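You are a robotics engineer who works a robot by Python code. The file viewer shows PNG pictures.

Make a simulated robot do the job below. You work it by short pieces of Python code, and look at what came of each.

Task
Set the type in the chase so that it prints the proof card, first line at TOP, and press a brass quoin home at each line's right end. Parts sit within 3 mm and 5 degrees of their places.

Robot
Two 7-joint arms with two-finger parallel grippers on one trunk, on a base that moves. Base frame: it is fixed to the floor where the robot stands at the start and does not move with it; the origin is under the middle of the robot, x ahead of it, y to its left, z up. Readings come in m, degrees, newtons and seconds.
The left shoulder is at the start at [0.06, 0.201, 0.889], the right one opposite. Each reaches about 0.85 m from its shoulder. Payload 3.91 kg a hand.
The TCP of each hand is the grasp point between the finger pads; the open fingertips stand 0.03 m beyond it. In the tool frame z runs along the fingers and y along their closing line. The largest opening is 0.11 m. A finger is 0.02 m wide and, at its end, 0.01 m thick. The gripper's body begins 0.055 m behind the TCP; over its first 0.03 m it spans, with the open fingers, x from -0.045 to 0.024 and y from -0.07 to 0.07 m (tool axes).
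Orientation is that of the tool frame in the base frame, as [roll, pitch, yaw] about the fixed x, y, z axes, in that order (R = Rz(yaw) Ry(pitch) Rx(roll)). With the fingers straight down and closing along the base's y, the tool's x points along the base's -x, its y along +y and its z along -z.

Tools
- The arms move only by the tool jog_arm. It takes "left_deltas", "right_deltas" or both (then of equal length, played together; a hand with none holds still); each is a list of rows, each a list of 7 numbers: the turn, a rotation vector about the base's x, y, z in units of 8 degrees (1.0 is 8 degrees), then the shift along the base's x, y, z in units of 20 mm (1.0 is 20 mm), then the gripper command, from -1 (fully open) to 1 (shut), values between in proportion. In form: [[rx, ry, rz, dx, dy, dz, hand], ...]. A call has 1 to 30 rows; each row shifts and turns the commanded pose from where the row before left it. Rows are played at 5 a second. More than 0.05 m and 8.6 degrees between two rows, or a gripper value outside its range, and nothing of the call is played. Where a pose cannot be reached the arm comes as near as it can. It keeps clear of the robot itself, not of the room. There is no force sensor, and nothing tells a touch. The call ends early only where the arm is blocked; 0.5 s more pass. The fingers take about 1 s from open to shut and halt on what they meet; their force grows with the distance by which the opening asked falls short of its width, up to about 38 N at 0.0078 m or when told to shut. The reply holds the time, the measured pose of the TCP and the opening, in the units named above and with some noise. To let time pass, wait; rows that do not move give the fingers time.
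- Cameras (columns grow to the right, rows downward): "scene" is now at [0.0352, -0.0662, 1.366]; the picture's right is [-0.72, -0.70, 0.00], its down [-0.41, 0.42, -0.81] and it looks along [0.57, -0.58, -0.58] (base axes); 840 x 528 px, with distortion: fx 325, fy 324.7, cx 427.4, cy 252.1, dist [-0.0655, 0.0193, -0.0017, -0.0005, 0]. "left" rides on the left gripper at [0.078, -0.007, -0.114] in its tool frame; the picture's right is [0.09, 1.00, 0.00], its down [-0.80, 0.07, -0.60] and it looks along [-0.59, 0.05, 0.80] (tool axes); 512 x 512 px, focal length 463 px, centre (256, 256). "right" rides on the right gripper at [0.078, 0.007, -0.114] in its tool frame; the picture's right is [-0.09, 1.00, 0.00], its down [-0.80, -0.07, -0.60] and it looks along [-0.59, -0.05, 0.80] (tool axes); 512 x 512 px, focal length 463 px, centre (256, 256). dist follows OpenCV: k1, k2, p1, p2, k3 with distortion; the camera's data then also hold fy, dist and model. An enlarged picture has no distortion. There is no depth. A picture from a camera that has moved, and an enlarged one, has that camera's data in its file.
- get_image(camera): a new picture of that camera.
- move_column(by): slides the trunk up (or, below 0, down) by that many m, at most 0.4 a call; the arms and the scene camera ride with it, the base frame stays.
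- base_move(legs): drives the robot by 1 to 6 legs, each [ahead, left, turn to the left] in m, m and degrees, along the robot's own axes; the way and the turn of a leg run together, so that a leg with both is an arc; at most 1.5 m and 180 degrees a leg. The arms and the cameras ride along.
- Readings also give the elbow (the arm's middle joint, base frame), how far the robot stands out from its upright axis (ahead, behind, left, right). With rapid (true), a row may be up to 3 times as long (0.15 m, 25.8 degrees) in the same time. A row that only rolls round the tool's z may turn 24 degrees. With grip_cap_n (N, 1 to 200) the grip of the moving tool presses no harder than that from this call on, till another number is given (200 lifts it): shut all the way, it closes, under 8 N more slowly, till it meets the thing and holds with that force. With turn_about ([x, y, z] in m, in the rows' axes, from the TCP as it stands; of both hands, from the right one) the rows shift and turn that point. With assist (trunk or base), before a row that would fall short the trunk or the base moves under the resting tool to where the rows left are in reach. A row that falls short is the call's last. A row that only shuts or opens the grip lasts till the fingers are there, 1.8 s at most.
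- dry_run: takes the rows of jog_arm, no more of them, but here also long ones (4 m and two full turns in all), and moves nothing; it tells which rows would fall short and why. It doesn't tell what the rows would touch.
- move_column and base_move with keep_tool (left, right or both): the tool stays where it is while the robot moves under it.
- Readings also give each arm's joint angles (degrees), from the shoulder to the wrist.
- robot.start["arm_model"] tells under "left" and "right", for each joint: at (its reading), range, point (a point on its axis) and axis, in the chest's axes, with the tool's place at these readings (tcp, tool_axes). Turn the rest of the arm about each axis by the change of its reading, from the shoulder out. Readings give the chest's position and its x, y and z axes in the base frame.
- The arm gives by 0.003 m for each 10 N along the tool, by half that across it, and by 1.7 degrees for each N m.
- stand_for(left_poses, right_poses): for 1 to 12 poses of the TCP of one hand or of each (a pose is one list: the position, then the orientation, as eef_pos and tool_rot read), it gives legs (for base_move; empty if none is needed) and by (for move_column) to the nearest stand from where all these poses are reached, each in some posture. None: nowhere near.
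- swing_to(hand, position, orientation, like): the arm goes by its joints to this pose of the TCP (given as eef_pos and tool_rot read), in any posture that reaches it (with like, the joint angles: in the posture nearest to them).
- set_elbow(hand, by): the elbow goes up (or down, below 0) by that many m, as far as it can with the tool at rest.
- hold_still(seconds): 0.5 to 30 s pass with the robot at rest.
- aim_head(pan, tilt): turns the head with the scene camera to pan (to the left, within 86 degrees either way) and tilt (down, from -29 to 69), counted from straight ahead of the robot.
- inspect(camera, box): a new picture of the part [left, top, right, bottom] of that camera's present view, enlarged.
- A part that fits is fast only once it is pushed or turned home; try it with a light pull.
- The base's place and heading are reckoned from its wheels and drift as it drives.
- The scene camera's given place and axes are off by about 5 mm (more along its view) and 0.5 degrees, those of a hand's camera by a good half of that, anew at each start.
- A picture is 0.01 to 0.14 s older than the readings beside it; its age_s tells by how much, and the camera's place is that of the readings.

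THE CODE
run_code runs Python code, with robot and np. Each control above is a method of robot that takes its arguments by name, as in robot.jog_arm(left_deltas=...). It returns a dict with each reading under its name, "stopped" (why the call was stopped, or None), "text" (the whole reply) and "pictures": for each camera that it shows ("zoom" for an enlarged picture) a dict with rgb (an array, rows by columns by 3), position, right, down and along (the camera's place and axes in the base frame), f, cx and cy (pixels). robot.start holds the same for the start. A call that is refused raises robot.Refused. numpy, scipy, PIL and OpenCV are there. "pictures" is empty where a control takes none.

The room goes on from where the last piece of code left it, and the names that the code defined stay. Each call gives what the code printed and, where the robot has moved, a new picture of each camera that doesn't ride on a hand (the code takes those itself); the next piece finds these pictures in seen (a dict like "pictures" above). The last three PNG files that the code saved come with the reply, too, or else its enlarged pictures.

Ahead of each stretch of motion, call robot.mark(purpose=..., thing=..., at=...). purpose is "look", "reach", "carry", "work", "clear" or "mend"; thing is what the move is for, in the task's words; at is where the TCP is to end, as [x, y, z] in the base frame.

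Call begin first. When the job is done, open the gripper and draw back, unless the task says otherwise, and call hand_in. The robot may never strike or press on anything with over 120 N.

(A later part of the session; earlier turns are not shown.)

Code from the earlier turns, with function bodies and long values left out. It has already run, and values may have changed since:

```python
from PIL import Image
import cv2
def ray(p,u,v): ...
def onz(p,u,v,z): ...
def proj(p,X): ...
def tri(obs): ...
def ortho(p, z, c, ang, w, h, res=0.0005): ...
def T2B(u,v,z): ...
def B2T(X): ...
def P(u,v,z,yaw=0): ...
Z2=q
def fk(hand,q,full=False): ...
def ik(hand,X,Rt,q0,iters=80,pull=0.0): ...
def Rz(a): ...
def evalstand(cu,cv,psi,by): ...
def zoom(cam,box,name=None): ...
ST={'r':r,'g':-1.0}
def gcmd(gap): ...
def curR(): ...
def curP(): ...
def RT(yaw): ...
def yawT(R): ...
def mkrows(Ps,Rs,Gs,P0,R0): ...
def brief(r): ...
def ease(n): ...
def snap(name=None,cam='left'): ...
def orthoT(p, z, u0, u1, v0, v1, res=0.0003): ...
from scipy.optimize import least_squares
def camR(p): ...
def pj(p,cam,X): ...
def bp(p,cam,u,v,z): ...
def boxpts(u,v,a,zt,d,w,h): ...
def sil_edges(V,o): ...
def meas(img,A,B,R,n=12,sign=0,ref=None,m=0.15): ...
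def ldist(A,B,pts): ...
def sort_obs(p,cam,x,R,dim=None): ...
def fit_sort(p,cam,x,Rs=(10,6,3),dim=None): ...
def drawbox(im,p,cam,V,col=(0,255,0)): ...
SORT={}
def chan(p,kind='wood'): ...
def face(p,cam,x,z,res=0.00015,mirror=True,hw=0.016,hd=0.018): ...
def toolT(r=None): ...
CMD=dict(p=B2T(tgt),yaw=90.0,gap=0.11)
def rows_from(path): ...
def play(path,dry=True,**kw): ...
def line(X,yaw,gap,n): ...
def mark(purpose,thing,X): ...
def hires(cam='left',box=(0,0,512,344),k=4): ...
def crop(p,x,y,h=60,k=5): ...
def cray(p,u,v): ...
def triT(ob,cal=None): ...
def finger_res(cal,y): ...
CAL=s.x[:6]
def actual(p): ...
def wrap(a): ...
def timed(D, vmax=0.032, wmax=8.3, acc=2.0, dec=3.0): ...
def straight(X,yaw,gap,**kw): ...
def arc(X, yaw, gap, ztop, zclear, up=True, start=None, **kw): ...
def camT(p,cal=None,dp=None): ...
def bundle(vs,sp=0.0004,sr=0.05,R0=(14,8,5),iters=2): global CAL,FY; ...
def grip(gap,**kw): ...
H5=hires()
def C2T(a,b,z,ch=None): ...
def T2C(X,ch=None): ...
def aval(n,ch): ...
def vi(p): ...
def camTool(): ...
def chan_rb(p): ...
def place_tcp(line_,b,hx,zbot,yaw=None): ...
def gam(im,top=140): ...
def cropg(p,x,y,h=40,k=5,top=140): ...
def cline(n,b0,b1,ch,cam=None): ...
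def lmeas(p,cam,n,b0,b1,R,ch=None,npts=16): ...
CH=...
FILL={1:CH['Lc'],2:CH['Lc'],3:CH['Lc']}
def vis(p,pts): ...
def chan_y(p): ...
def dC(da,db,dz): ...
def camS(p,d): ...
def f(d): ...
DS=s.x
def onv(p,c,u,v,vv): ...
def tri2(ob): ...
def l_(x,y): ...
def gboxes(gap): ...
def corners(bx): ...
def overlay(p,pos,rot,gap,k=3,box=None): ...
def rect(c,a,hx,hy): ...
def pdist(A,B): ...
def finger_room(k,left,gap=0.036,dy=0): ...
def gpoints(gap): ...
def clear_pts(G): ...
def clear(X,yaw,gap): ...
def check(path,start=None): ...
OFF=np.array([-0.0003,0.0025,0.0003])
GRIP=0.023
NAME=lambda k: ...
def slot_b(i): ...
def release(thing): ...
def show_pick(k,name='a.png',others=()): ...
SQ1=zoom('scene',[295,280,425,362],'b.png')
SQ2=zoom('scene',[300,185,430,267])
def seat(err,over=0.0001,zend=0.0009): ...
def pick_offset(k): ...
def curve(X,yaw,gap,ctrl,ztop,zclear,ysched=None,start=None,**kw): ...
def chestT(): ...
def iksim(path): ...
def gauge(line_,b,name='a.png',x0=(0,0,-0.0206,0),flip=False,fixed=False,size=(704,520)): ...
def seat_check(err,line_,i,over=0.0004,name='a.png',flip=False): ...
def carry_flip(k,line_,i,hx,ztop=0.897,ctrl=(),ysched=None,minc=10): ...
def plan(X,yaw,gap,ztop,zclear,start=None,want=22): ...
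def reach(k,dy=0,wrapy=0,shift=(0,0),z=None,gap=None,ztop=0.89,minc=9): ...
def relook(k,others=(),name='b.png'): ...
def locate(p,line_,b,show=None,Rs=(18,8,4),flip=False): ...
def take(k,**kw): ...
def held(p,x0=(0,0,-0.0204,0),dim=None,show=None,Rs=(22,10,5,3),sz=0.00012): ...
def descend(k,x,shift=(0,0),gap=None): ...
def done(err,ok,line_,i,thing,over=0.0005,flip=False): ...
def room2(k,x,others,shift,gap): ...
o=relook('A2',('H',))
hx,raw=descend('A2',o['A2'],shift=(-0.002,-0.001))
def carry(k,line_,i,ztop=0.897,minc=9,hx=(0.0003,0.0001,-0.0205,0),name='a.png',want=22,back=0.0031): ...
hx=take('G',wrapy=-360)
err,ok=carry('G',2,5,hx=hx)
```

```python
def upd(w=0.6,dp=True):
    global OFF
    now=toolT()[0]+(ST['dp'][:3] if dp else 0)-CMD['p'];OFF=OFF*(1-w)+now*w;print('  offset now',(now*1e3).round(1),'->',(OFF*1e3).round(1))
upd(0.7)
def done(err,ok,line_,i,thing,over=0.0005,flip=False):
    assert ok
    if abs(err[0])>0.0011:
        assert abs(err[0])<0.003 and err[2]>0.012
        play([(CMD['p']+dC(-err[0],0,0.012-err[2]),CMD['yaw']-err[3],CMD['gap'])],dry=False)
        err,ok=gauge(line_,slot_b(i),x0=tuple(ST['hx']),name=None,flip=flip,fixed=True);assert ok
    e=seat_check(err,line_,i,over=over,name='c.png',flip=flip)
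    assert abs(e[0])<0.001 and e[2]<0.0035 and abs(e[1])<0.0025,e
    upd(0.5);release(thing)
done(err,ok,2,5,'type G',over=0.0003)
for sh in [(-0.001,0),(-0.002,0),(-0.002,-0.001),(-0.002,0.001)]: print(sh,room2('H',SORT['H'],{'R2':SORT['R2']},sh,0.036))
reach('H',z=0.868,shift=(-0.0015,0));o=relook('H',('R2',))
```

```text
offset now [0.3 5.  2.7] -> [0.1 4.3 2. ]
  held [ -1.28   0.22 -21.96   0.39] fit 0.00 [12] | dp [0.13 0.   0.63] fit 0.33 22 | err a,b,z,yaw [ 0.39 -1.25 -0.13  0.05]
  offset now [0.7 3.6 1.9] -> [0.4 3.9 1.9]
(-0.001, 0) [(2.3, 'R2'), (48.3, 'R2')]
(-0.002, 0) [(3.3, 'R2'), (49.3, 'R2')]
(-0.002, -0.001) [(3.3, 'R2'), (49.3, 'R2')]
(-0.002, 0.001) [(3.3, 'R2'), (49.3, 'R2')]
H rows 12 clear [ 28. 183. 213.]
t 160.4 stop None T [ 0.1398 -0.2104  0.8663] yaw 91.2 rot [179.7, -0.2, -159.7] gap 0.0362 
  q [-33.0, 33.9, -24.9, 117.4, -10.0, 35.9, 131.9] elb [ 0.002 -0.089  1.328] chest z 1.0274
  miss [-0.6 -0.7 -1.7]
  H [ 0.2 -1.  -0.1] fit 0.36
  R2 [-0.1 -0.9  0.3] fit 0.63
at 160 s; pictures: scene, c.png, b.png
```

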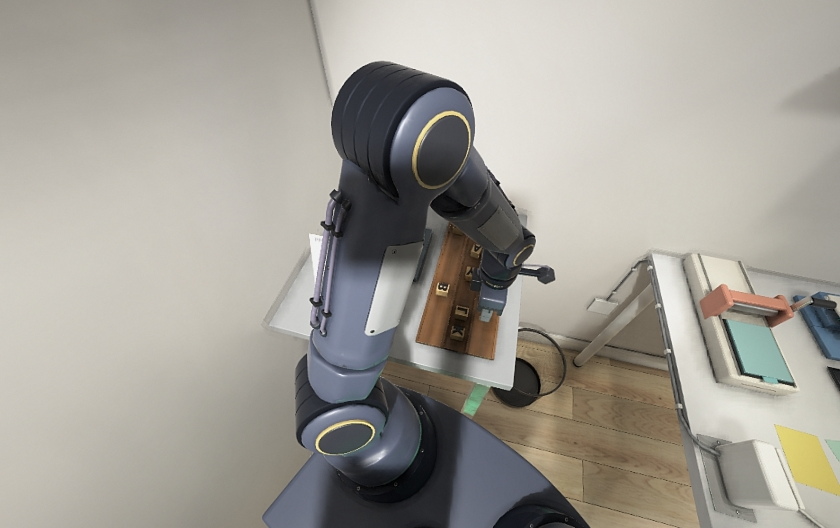

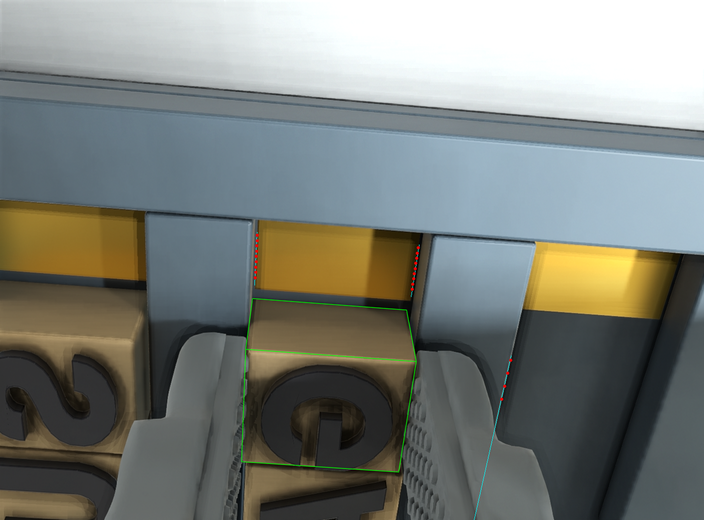

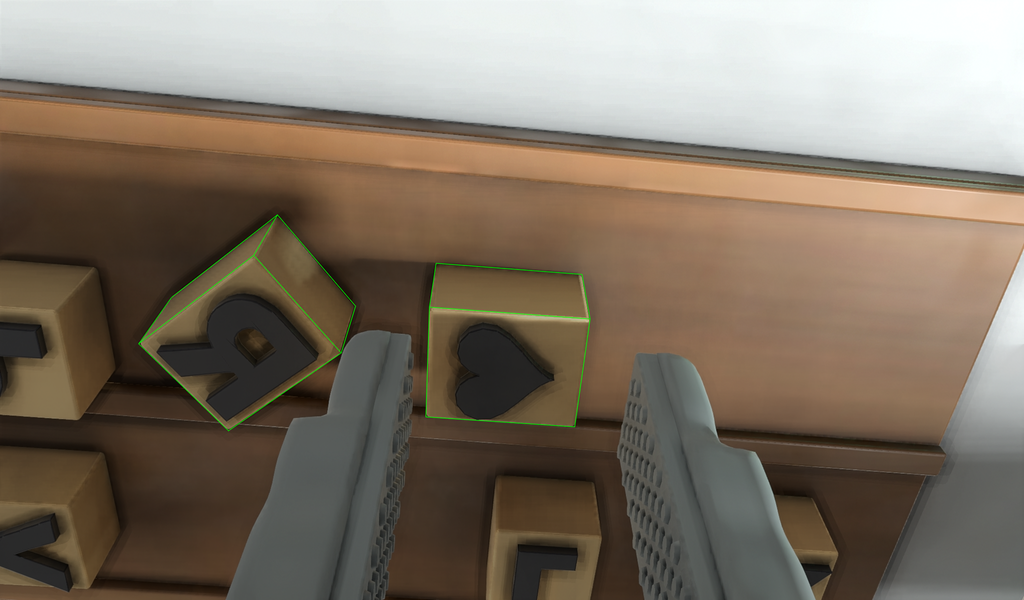

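```python
OFF=np.array([0.0,0.0031,0.0008])
hx,raw=descend('H',o['H'],shift=(-0.0013,0));assert abs(raw[0])<0.003 and abs(raw[1])<0.0033
err,ok=carry('H',3,0,hx=hx)
```

```text
t 161.4 stop None T [ 0.1393 -0.2107  0.8532] yaw 91.3 rot [179.6, 0.0, -159.6] gap 0.0362 
  q [-31.9, 36.1, -24.6, 117.7, -9.6, 33.3, 131.5] elb [ 0.012 -0.099  1.323] chest z 1.0274
  between fingers [ -0.4   2.3 -21.5   0.6] fit 0.18 [12, 12, 12]
H gap 0.0272 rows 16 clear [ 22. 214. 104.]
t 166.4 stop None T [0.2202 0.1192 0.8669] yaw 90.9 rot [179.7, 0.0, -160.0] gap 0.0272 
  q [16.6, 23.0, -29.6, 104.6, -5.3, 41.6, 72.6] elb [0.025 0.054 1.304] chest z 1.0267
  held [  0.01   0.16 -21.25   0.73] fit 0.29 [12, 12, 12] | dp [0.66 0.   0.12] fit 0.08 25 | err a,b,z,yaw [-0.56 -0.72 13.37  0.65]
at 166 s; pictures: scene, b.png, a.png
```

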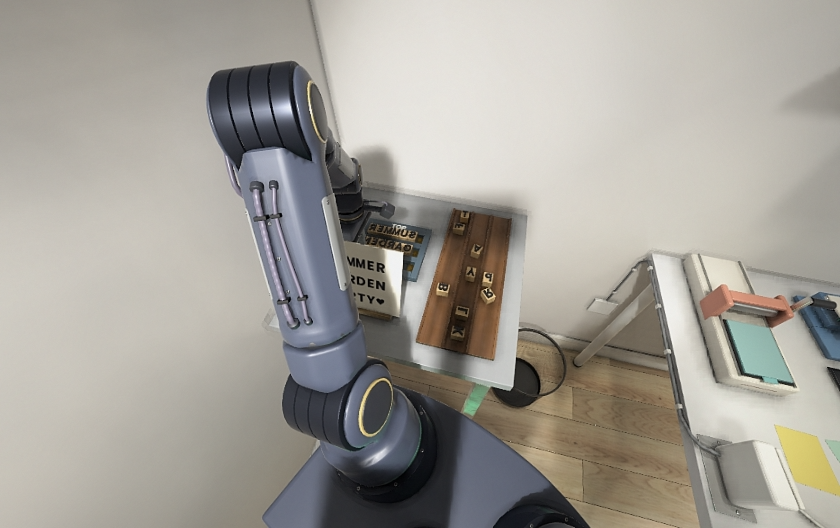

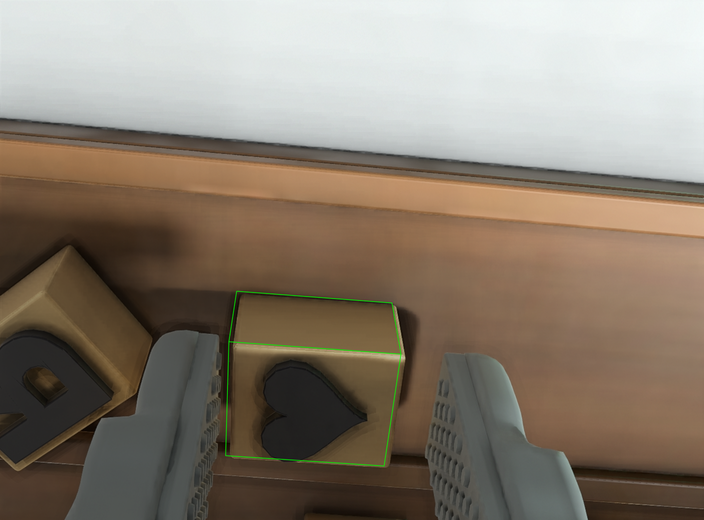

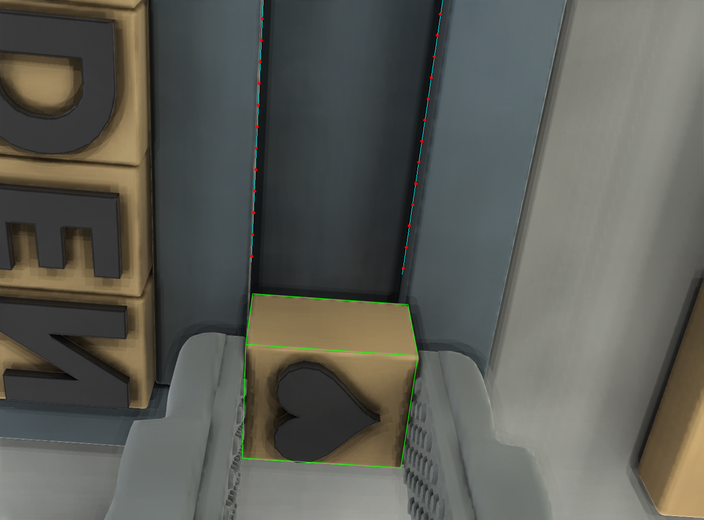

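```python
p=ST['p'];c=camT(p,CAL,ST['dp']);a0=-CH['pitch']
pts=lmeas(p,c,'lo',a0+0.037,a0+0.054,20,npts=8)
db=np.median([T2C(bp(p,c,u,v,CH['zr']))[1]-CH['Lc']-CH['sb'] for u,v in pts]);print(len(pts),'edge seen minus known',db*1e3)
err[1]-=db;print(err);assert abs(db)<0.002
def seat_check(err,line_,i,over=0.0004,name='a.png',flip=False):
    assert abs(err[0])<0.0018 and abs(err[3])<1.5 and -0.0065<err[1]<0.0008 and 0.0105<err[2]<0.0165,err
    r=seat(err,over,zend=0.0006)
    e,ok=gauge(line_,slot_b(i),x0=tuple(ST['hx']),name=name,flip=flip,fixed=True)
    FILL[line_]=slot_b(i)-0.0125
    return e
def done(err,ok,line_,i,thing,over=0.0005,flip=False):
    assert ok
    if abs(err[0])>0.0011:
        assert abs(err[0])<0.003 and err[2]>0.012
        play([(CMD['p']+dC(-err[0],0,0.012-err[2]),CMD['yaw']-err[3],CMD['gap'])],dry=False)
        err,ok=gauge(line_,slot_b(i),x0=tuple(ST['hx']),name=None,flip=flip,fixed=True);assert ok
    e=seat_check(err,line_,i,over=over,name='c.png',flip=flip)
    assert abs(e[0])<0.001 and e[2]<0.0035 and abs(e[1])<0.0025,e
    upd(0.25);release(thing)
done(err,ok,3,0,'type heart')
hx=take('Y')
```

```text
7 edge seen minus known -1.1386530211362784
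[-0.0006  0.0004  0.0134  0.6529]
  held [  0.01   0.16 -21.25   0.73] fit 0.00 [12] | dp [1.37 0.   0.41] fit 0.10 25 | err a,b,z,yaw [ 0.06 -1.86  0.95  0.14]
  offset now [0.8 4.  1.3] -> [0.2 3.3 0.9]
Y rows 27 clear [ 23. 201. 103.]
t 174.6 stop None T [ 0.2404 -0.1576  0.8517] yaw -88.4 rot [-179.9, 0.1, 20.7] gap 0.0359 
  q [9.5, 36.7, 10.9, 103.4, -37.7, 46.8, -40.5] elb [0.086 0.011 1.268] chest z 1.0264
  miss [1.7 1.7 0. ]
  between fingers [ -2.   -0.3 -19.9   0. ] fit 0.32 [12, 12, 12]
at 175 s; pictures: scene, c.png, b.png
```

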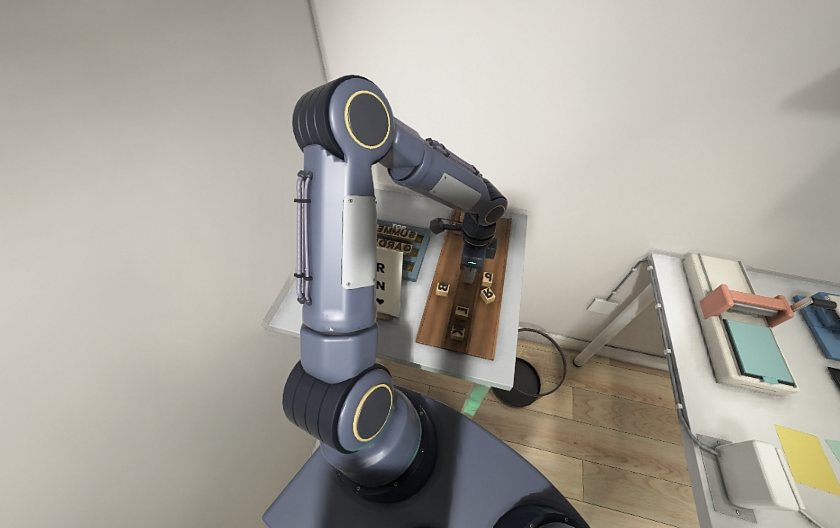

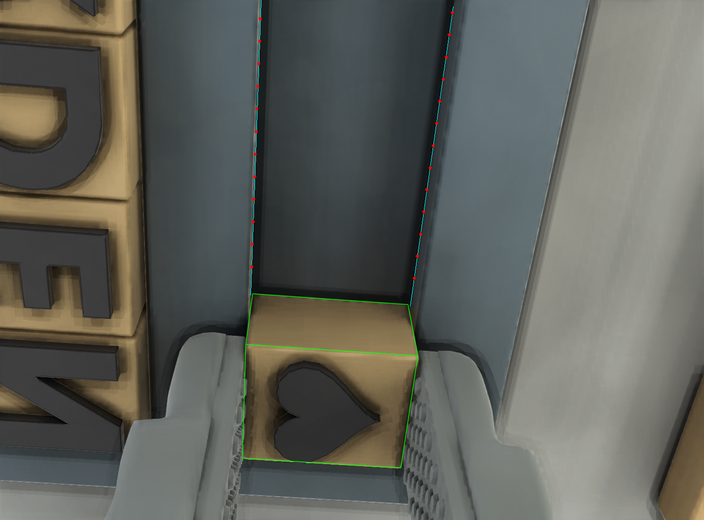

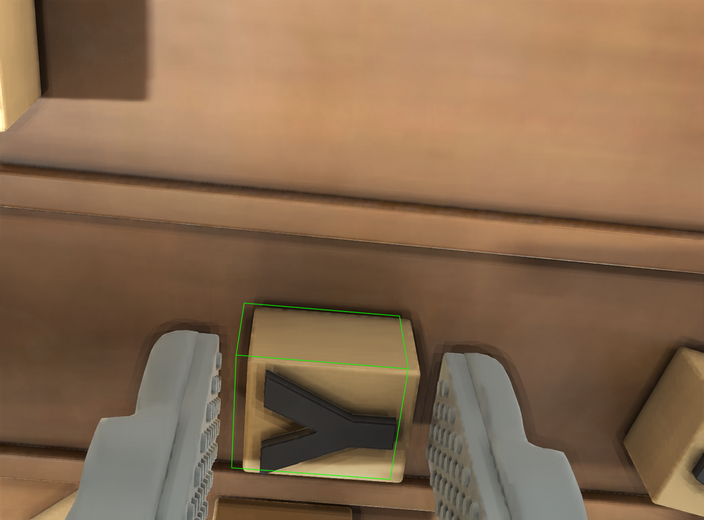

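```python
def seat_check(err,line_,i,over=0.0004,name='a.png',flip=False):
    assert abs(err[0])<0.0018 and abs(err[3])<1.5 and -0.008<err[1]<0.0008 and 0.0105<err[2]<0.0165,err
    r=seat(err,over,zend=0.0006)
    e,ok=gauge(line_,slot_b(i),x0=tuple(ST['hx']),name=name,flip=flip,fixed=True)
    FILL[line_]=slot_b(i)-0.0125
    return e
err,ok=carry('Y',3,1,hx=hx,back=0.005)
```

```text
Y gap 0.0271 rows 27 clear [ 21. 207. 130.]
t 181.6 stop None T [0.2214 0.0931 0.8645] yaw 90.9 rot [-179.9, 0.1, -160.0] gap 0.0271 
  q [14.2, 23.1, -27.8, 106.6, -7.7, 40.1, 78.3] elb [0.024 0.049 1.312] chest z 1.0285
  held [ -2.36   0.14 -19.93   0.38] fit 0.09 [12, 12, 12] | dp [0.78 0.   0.45] fit 0.07 26 | err a,b,z,yaw [ 0.59 -2.48 12.63  0.28]
at 182 s; pictures: scene, a.png
```

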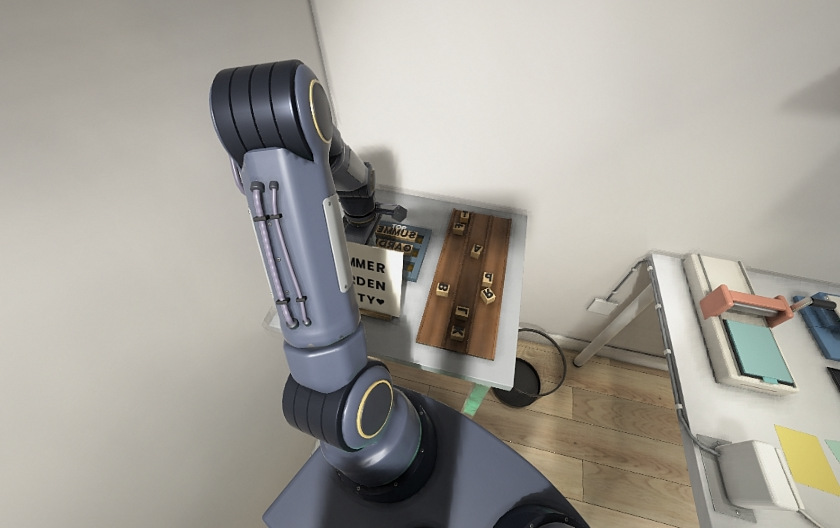

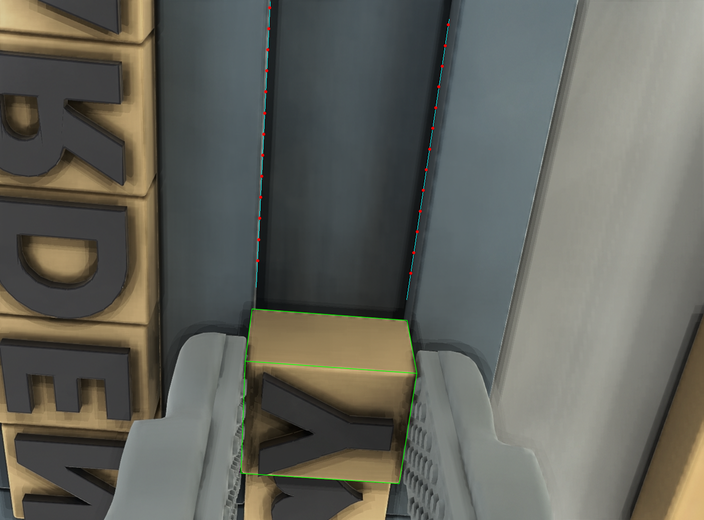

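```python
done(err,ok,3,1,'type Y',over=0.0003)
reach('T',z=0.868);o=relook('T',('F',))
hx,raw=descend('T',o['T']);assert abs(raw[0])<0.003 and abs(raw[1])<0.003
err,ok=carry('T',3,2,hx=hx,back=0.0045)
```

```text
held [ -2.36   0.14 -19.93   0.38] fit 0.00 [12] | dp [0.01 0.   0.46] fit 0.11 26 | err a,b,z,yaw [-0.01 -0.55  1.03  0.15]
  offset now [0.6 4.7 1. ] -> [0.3 3.7 1. ]
T rows 13 clear [ 25.  25. 127.]
t 186.8 stop None T [ 0.4287 -0.1056  0.8673] yaw 92.7 rot [179.8, 0.1, -158.2] gap 0.0361 
  q [1.6, 56.8, -22.7, 54.1, -0.7, 66.4, 100.3] elb [ 0.144 -0.069  1.197] chest z 1.0279
  miss [-0.   2.3 -0.7]
  T [0.4 0.  0.2] fit 0.18
  F [0.8 0.4 0.3] fit 0.16
t 187.9 stop None T [ 0.4306 -0.1082  0.8502] yaw 92.7 rot [179.8, 0.1, -158.2] gap 0.0361 
  q [2.0, 58.4, -22.6, 54.1, -0.4, 64.8, 100.4] elb [ 0.149 -0.07   1.191] chest z 1.0279
  between fingers [ -0.   -0.2 -18.9   0.4] fit 0.37 [12, 12, 12]
T gap 0.0274 rows 13 clear [ 23.  25. 149.]
t 191.5 stop None T [0.2221 0.0742 0.8637] yaw 91.1 rot [179.7, -0.1, -159.8] gap 0.0273 
  q [10.8, 23.5, -28.5, 107.5, -7.8, 40.0, 81.5] elb [0.025 0.041 1.308] chest z 1.0253
  held [  0.13   0.2  -19.25   0.25] fit 0.30 [12, 12, 12] | dp [0.92 0.   0.32] fit 0.04 27 | err a,b,z,yaw [ 0.85 -2.03 12.38  0.41]
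at 191 s; pictures: scene, c.png, b.png, a.png
```

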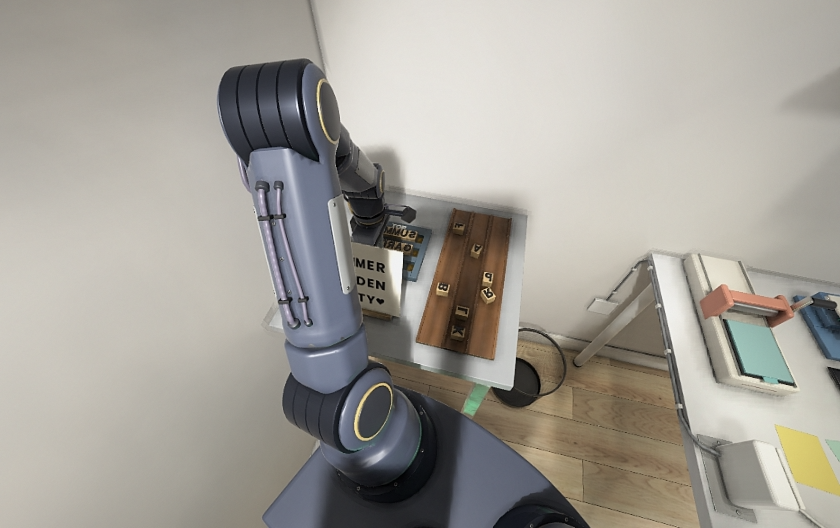

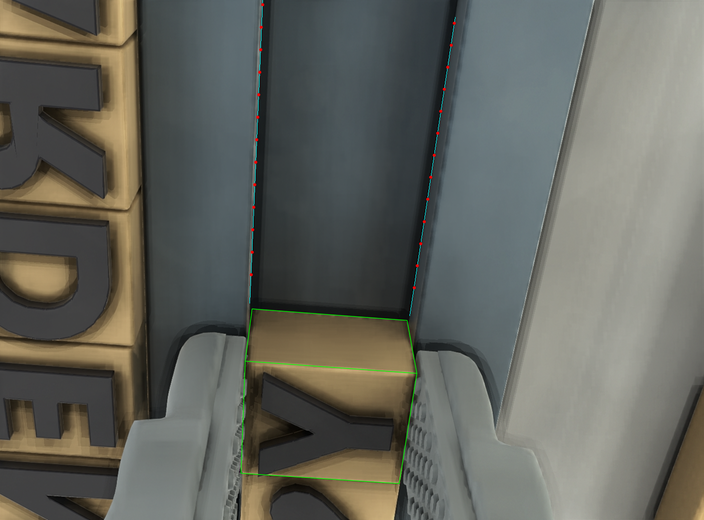

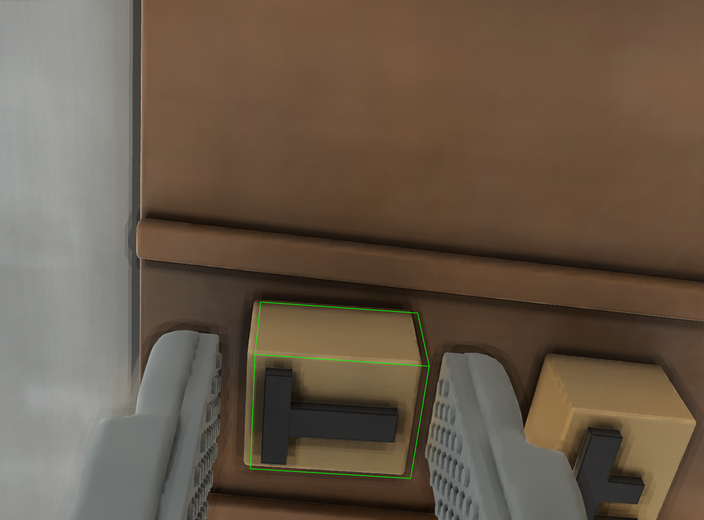

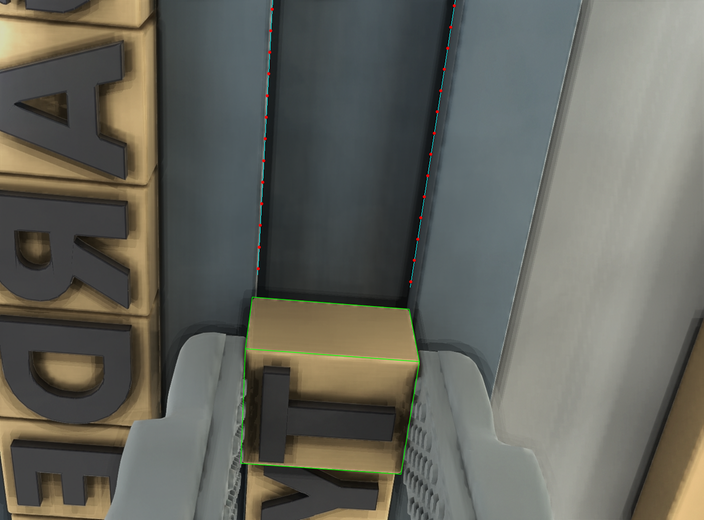

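```python
upd(0.6)
done(err,ok,3,2,'type T',over=0.0005)
for sh in [(0.001,0),(0.002,0),(0.0015,0.001),(0.0015,-0.001)]: print(sh,room2('R2',SORT['R2'],{'P':SORT['P']},sh,0.036))
reach('R2',z=0.868,shift=(0.001,0));o=relook('R2',())
hx,raw=descend('R2',o['R2'],shift=(0.001,0));assert abs(raw[0])<0.003 and abs(raw[1])<0.0033
err,ok=carry('R2',3,3,hx=hx,back=0.0042)
```

```text
offset now [1.3 6.4 0.6] -> [0.9 5.3 0.7]
  held [  0.13   0.2  -19.25   0.25] fit 0.00 [12] | dp [0.73 0.   0.28] fit 0.10 25 | err a,b,z,yaw [-0.35 -0.89  0.34 -0.05]
  offset now [0.9 5.  0.3] -> [0.9 5.2 0.6]
(0.001, 0) [(41.8, 'P'), (3.6, 'P')]
(0.002, 0) [(42.8, 'P'), (4.4, 'P')]
(0.0015, 0.001) [(42.0, 'P'), (3.3, 'P')]
(0.0015, -0.001) [(42.6, 'P'), (4.6, 'P')]
R2 rows 21 clear [ 23. 213. 145.]
t 198.1 stop None T [ 0.1876 -0.2098  0.8677] yaw -49.2 rot [179.7, -0.3, 59.9] gap 0.0362 
  q [-6.2, 34.6, 3.9, 109.0, -32.6, 44.9, 6.4] elb [ 0.056 -0.029  1.296] chest z 1.0253
  miss [-0.7 -0.2 -0.3]
  R2 [ 1.  -1.   0.2] fit 0.31
t 199.2 stop None T [ 0.1889 -0.2089  0.8511] yaw -49.1 rot [179.7, -0.3, 60.0] gap 0.0362 
  q [-5.9, 36.8, 3.0, 109.0, -33.7, 42.5, 7.0] elb [ 0.068 -0.036  1.29 ] chest z 1.0253
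  between fingers [ -0.7   0.2 -19.6  -0.1] fit 0.16 [12, 12, 12]
R2 gap 0.0271 rows 22 clear [ 20. 224. 171.]
t 204.9 stop None T [0.2214 0.0498 0.8643] yaw 90.9 rot [179.8, 0.2, -160.0] gap 0.0271 
  q [6.2, 23.8, -29.4, 109.4, -8.9, 39.1, 85.9] elb [0.023 0.031 1.315] chest z 1.0264
  held [ -0.28   0.11 -19.46   0.2 ] fit 0.24 [12, 12, 12] | dp [-0.21 -0.96  0.42] fit 0.06 41 | err a,b,z,yaw [-1.47 -4.79 12.86  0.16]
at 205 s; pictures: scene, c.png, b.png, a.png
```

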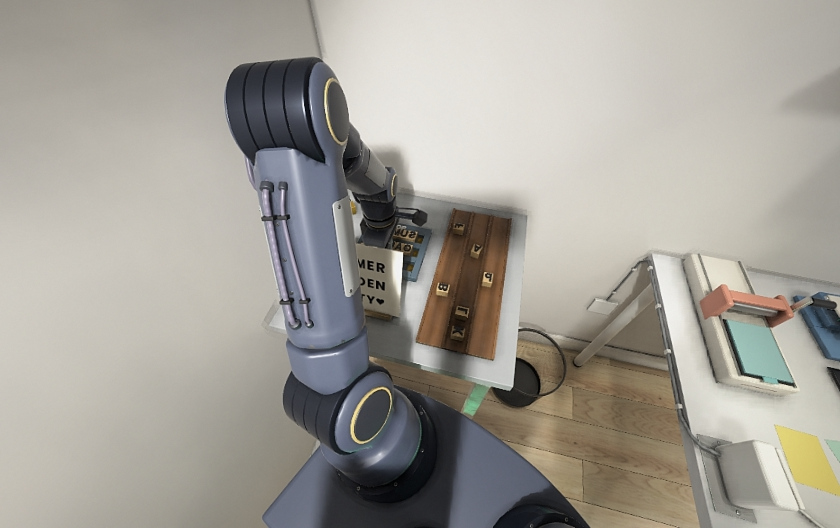

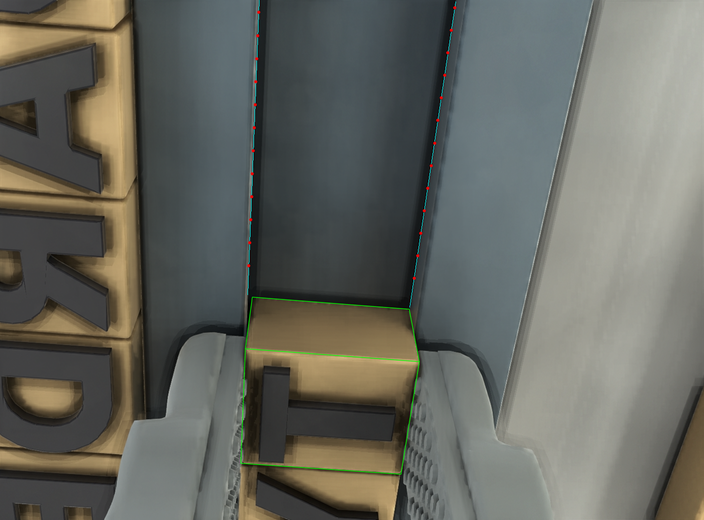

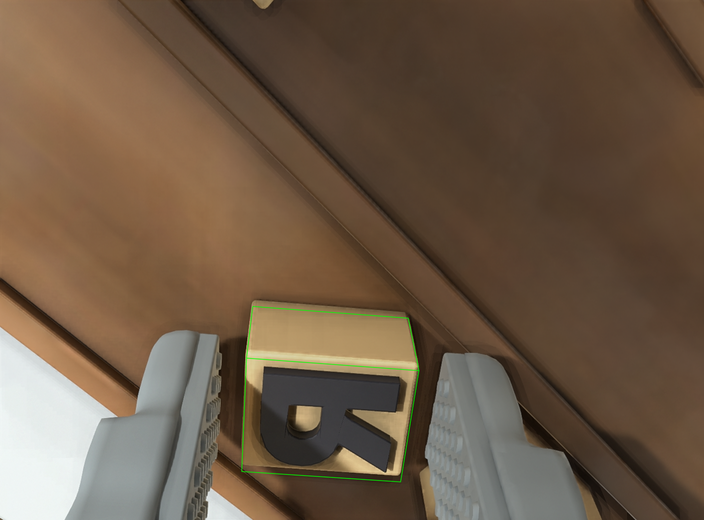

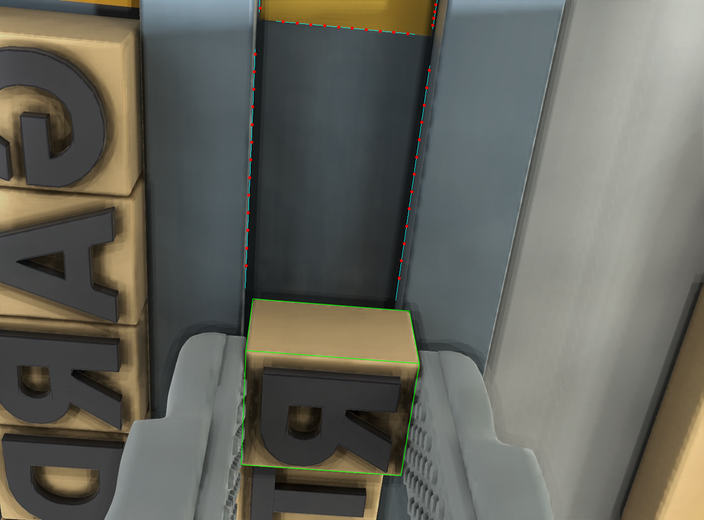

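```python
done(err,ok,3,3,'type R',over=0.0005)
hx=take('A1',wrapy=-360)
err,ok=carry('A1',3,4,hx=hx,back=0.0042)
```

```text
held [ -0.28   0.11 -19.46   0.2 ] fit 0.00 [12] | dp [-0.44  0.24 -0.15] fit 0.07 42 | err a,b,z,yaw [ 0.57 -4.92 12.9   0.14]
  held [ -0.28   0.11 -19.46   0.2 ] fit 0.00 [12] | dp [ 1.09 -0.08  0.81] fit 0.05 37 | err a,b,z,yaw [ 0.44 -0.73  0.05  0.13]
  offset now [1.8 3.6 0.7] -> [1.1 4.8 0.7]
A1 rows 28 clear [ 24. 139. 166.]
t 213.9 stop None T [ 0.3127 -0.16    0.8509] yaw -100.8 rot [180.0, 0.2, 8.3] gap 0.0357 
  q [13.9, 44.8, 15.2, 86.2, -38.1, 55.5, -59.2] elb [0.118 0.011 1.231] chest z 1.0263
  miss [-0.8  0.9 -0.8]
  between fingers [ -0.9  -0.5 -19.4   0. ] fit 0.10 [12, 12, 12]
A1 gap 0.0272 rows 28 clear [ 23. 139. 194.]
t 220.9 stop None T [0.2221 0.0271 0.865 ] yaw 91.0 rot [179.9, 0.0, -159.9] gap 0.0272 
  q [5.0, 24.2, -27.1, 110.2, -10.7, 38.5, 90.6] elb [0.027 0.03  1.312] chest z 1.028
  held [ -0.01   0.14 -19.47  -0.03] fit 0.11 [12, 12, 12] | dp [-0.17 -0.05 -0.72] fit 0.32 54 | err a,b,z,yaw [-1.   -5.04 12.41 -0.06]
at 221 s; pictures: scene, c.png, b.png, a.png
```

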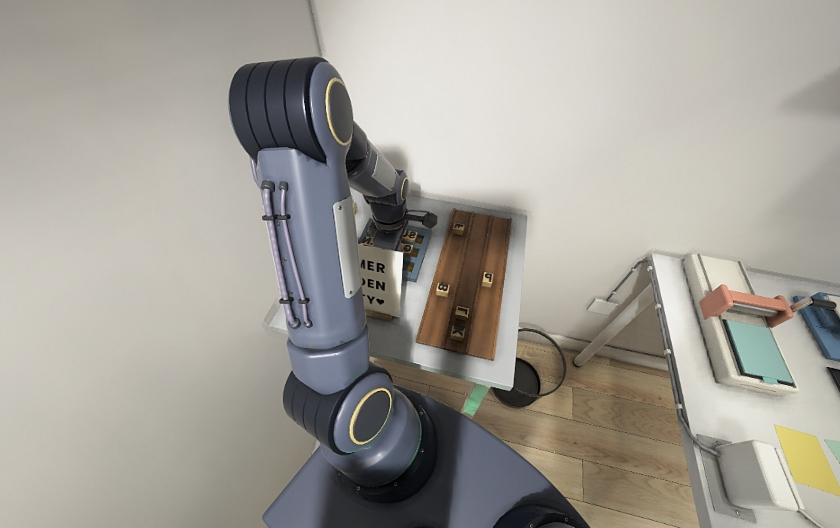

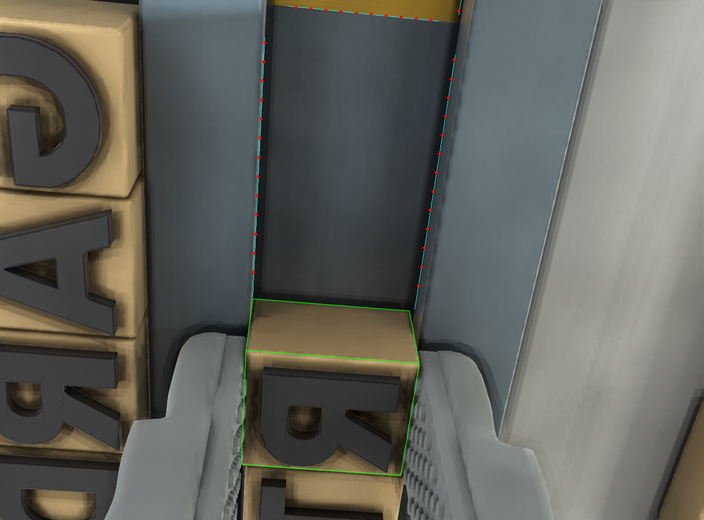

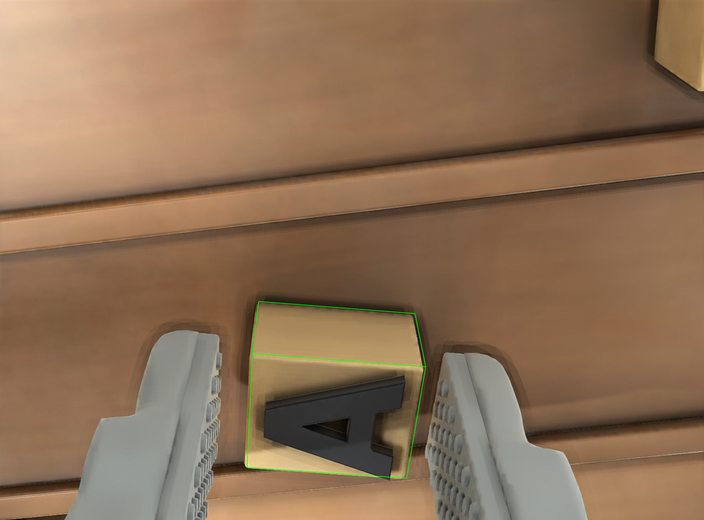

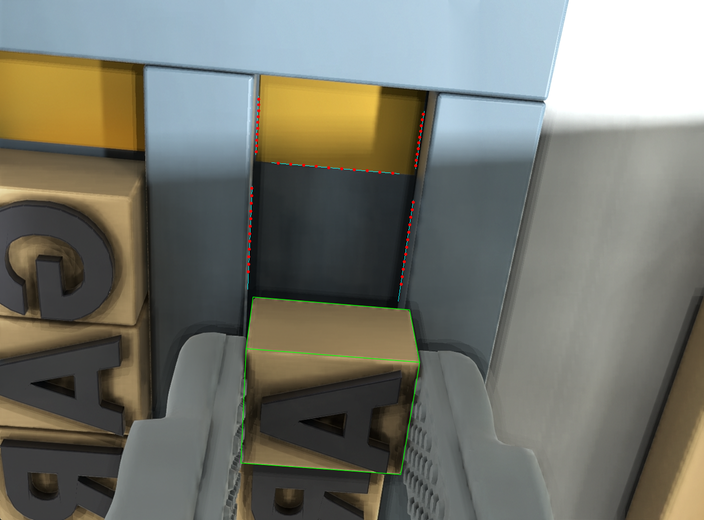

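```python
err[0]*=0.75
done(err,ok,3,4,'type A',over=0.0005)
hx=take('P')
SQ3=zoom('scene',[300,185,440,273]);SQ4=zoom('scene',[280,275,420,363])
err,ok=carry('P',3,5,hx=hx,back=0.0038)
```

```text
held [ -0.01   0.14 -19.47  -0.03] fit 0.00 [12] | dp [-0.08  0.05  0.07] fit 0.23 54 | err a,b,z,yaw [-0.32 -0.41  0.3  -0.08]
  offset now [-0.   4.2 -0.1] -> [0.8 4.7 0.5]
P rows 12 clear [ 23. 221. 188.]
t 225.7 stop None T [ 0.2325 -0.2015  0.8525] yaw 90.8 rot [179.9, 0.0, -160.1] gap 0.0361 
  q [-20.0, 41.4, -21.4, 101.0, -9.2, 41.3, 122.3] elb [ 0.056 -0.091  1.293] chest z 1.0279
  miss [-1.2  0.2  0.8]
  between fingers [ -0.2   1.2 -20.8   0.3] fit 0.14 [12, 12, 12]
P gap 0.027 rows 11 clear [ 23. 221. 215.]
t 229.1 stop None T [0.2218 0.0083 0.8661] yaw 90.8 rot [179.8, 0.1, -160.1] gap 0.027 
  q [1.3, 24.9, -28.0, 110.5, -10.6, 38.8, 93.4] elb [0.027 0.021 1.316] chest z 1.0279
  held [  1.03   0.13 -20.57   0.26] fit 0.32 [12, 12, 12] | dp [ 0.84 -0.4   0.68] fit 0.17 30 | err a,b,z,yaw [-0.69 -3.25 13.81  0.06]
at 229 s; pictures: scene, c.png, b.png, a.png
```

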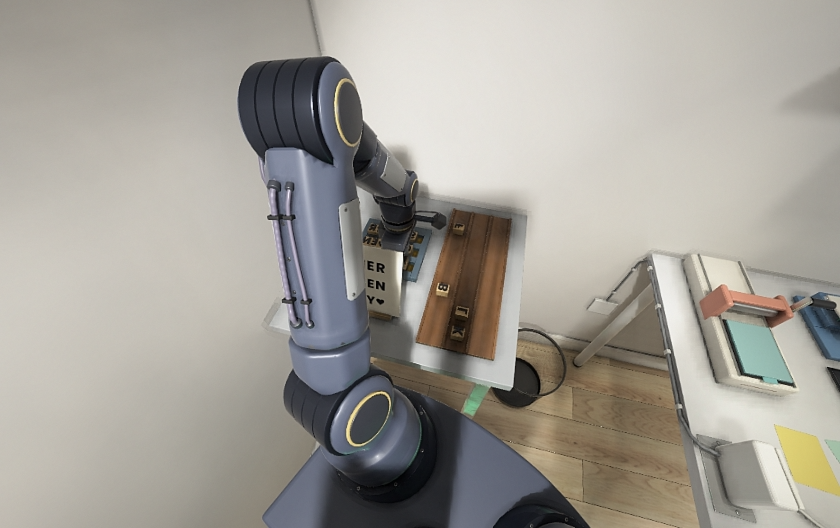

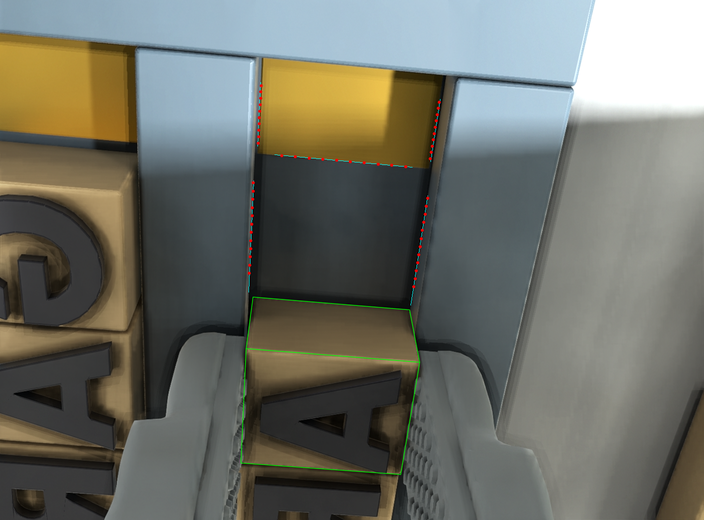

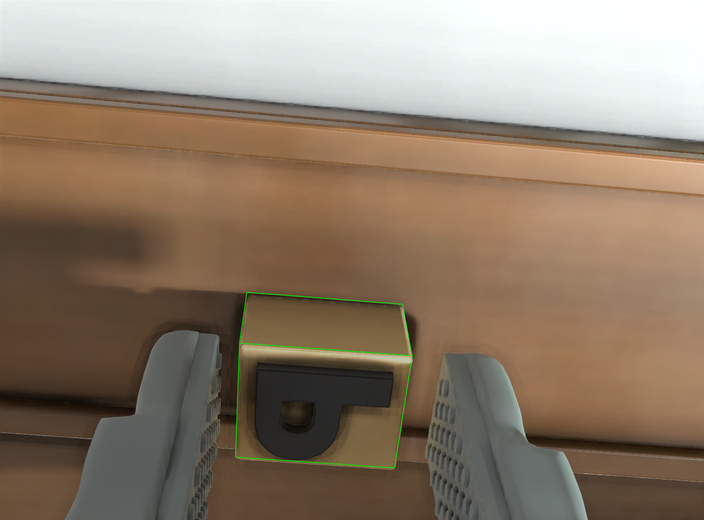

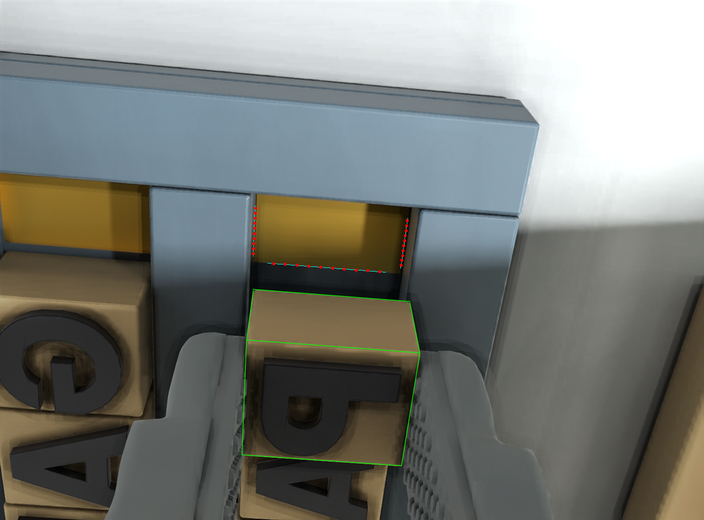

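```python
err[0]*=0.8
done(err,ok,3,5,'type P',over=0.0005)
def cr(p,l,t,rr,b,W=420,Hh=420): return cv2.resize(p['rgb'][t:b,l:rr],(W,Hh),interpolation=cv2.INTER_CUBIC)
Image.fromarray(SQ2['rgb']).save('b.png')
Image.fromarray(np.hstack([cr(SQ1,200,190,350,340),cr(SQ2,265,70,415,220),cr(H5,370,960,670,1260),cr(Z2,205,350,305,450)])).save('a.png')
```

```text
held [  1.03   0.13 -20.57   0.26] fit 0.00 [12] | dp [0.91 0.   1.47] fit 0.10 20 | err a,b,z,yaw [-0.32 -0.63  0.4   0.07]
  offset now [0.  5.4 0.9] -> [0.6 4.8 0.6]
at 231 s; pictures: scene, c.png, b.png, a.png
```

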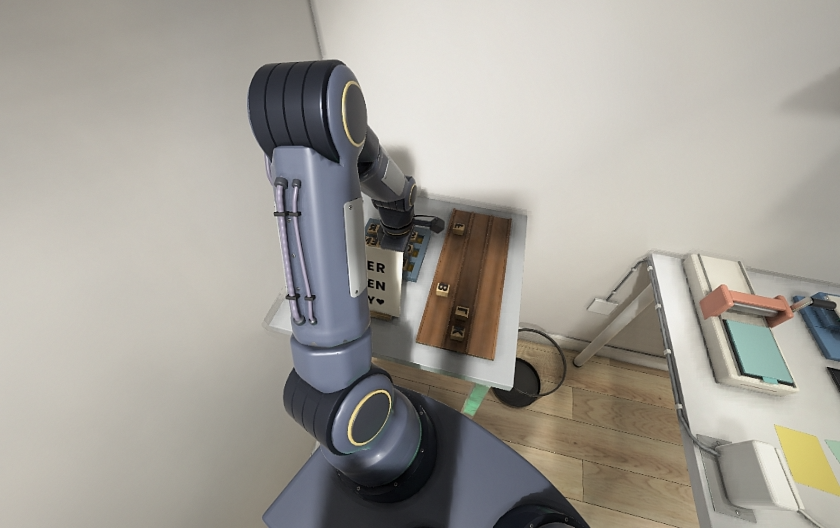

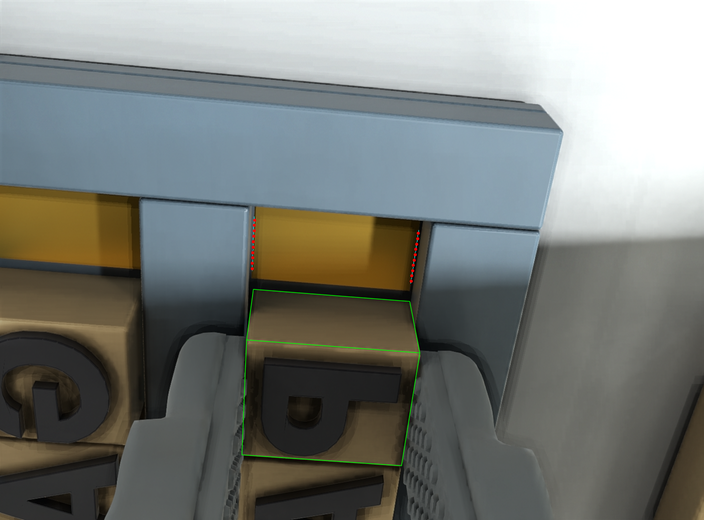

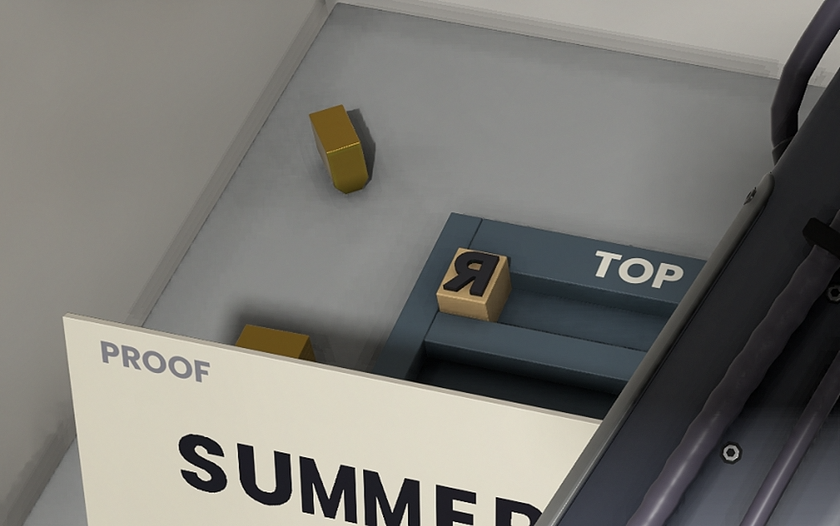

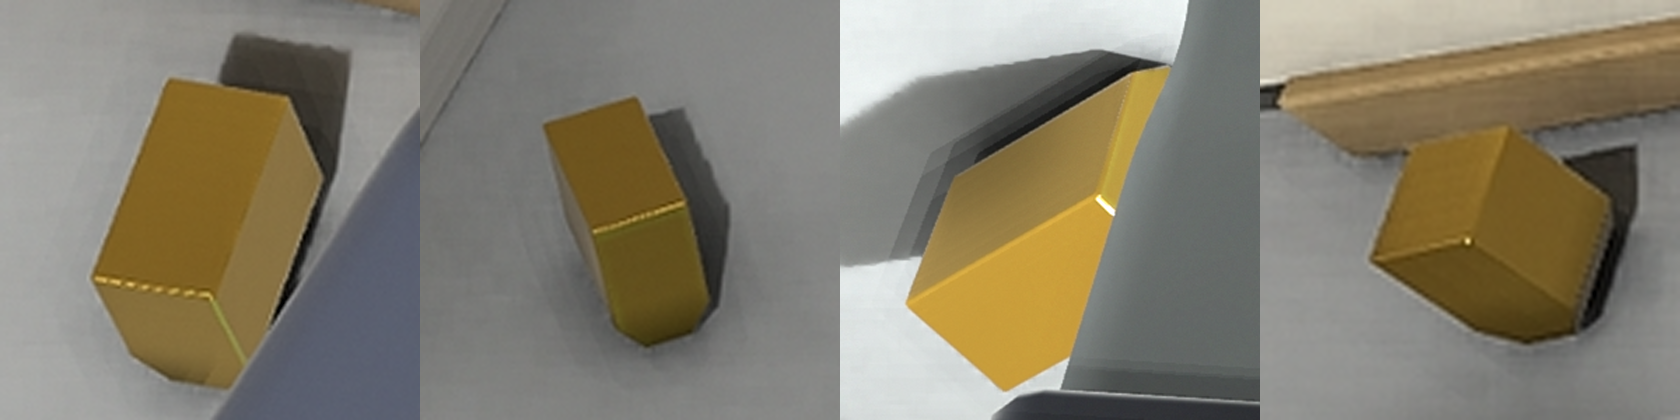

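```python
ZT=0.8075
def qpt(x,Q,sa,sb,lev):
    # sa: +-1 along its length, sb: +-1 across (left), lev: 0 top, 1 taper start, 2 foot
    w=Q['w'] if lev<2 else Q['wb'];z=[x[3]+Q['h'],x[3]+Q['ht'],x[3]][lev]
    return np.r_[x[:2]+Rz(x[2])[:2,:2]@np.array([sa*Q['d']/2,sb*w/2]),z]
c1_=lambda x,y:(200+x/2.8,190+y/2.8);c2_=lambda x,y:(265+(x-420)/2.8,70+y/2.8);c3_=lambda x,y:(370+(x-840)/1.4,960+y/1.4)
QO=[(0,SQ1,c1_(168,78),1,1,0),(0,SQ1,c1_(289,97),1,-1,0),(0,SQ1,c1_(211,296),-1,-1,0),(0,SQ1,c1_(92,279),-1,1,0),(0,SQ1,c1_(133,355),-1,1,1),(0,SQ1,c1_(170,380),-1,1,2),(0,SQ1,c1_(232,389),-1,-1,2),(0,SQ1,c1_(322,178),1,-1,1),
 (1,SQ2,c2_(543,124),1,1,0),(1,SQ2,c2_(637,96),1,-1,0),(1,SQ2,c2_(684,204),-1,-1,0),(1,SQ2,c2_(594,233),-1,1,0),(1,SQ2,c2_(615,322),-1,1,1),(1,SQ2,c2_(708,298),-1,-1,1),(1,SQ2,c2_(648,348),-1,1,2),(1,SQ2,c2_(695,332),-1,-1,2),
 (1,H5,c3_(906,303),1,-1,0),(1,H5,c3_(1004,391),1,1,0),(1,H5,c3_(1098,197),-1,-1,0),(1,H5,c3_(955,177),1,-1,1),(1,H5,c3_(1133,72),-1,-1,1)]
qk=['d','w','h','ht','wb']
def f(y):
    Q=dict(zip(qk,y[:5]));xs=[np.r_[y[5:8],ZT],np.r_[y[8:11],ZT]];o=[]
    for i,p,uv,sa,sb,lev in QO:
        c=camT(p,CAL) if p is H5 else camS(p,DS+np.r_[y[11:14],0,0,0])
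        o.append(pj(p,c,qpt(xs[i],Q,sa,sb,lev))[0]-uv)
    return np.r_[np.concatenate(o),y[11:14]/0.002]
s=least_squares(f,[0.028,0.017,0.03,0.006,0.009,0.03,0.11,0,0.374,0.21,35,0,0,0],x_scale='jac')
QD=dict(zip(qk,s.x[:5]));print({k:round(v*1e3,2) for k,v in QD.items()},s.x[5:],s.fun.round(1))
QU={'q1':s.x[5:8].copy(),'q2':s.x[8:11].copy()};DS2=DS+np.r_[s.x[11:14],0,0,0]
c=camS(SQ2,DS2);A=bp(SQ2,c,245,324,ZT+QD['h']);B=bp(SQ2,c,307.5,335,ZT+QD['h']);Cc=bp(SQ2,c,236,344,ZT+QD['h']);print(A,B,Cc,np.linalg.norm(A-B))
Image.fromarray(cr(SQ2,210,290,340,380,780,540)).save('a.png')
```

```text
{'d': np.float64(26.9), 'w': np.float64(15.26), 'h': np.float64(27.73), 'ht': np.float64(6.32), 'wb': np.float64(8.08)} [ 0.0351  0.099   5.2333  0.381   0.21   39.9178  0.0036 -0.0025  0.0003] [ 0.4  1.  -1.1  1.1  0.4  0.4  0.3 -0.7 -0.2 -1.   0.4 -0.6  0.2 -0.1 -0.5 -0.1  0.8 -0.1 -0.1  0.3  0.6 -0.6 -0.3 -1.1  0.8  1.4  0.   0.  -0.9 -0.4 -0.6
  0.1 -0.6  0.3  0.3  0.4 -1.  -1.1 -0.4  0.4  2.   0.2  1.8 -1.3  0.1]
[0.2628 0.1991 0.8352] [0.264  0.1717 0.8352] [0.2517 0.198  0.8352] 0.02742949266945115
at 231 s; pictures: a.png
```

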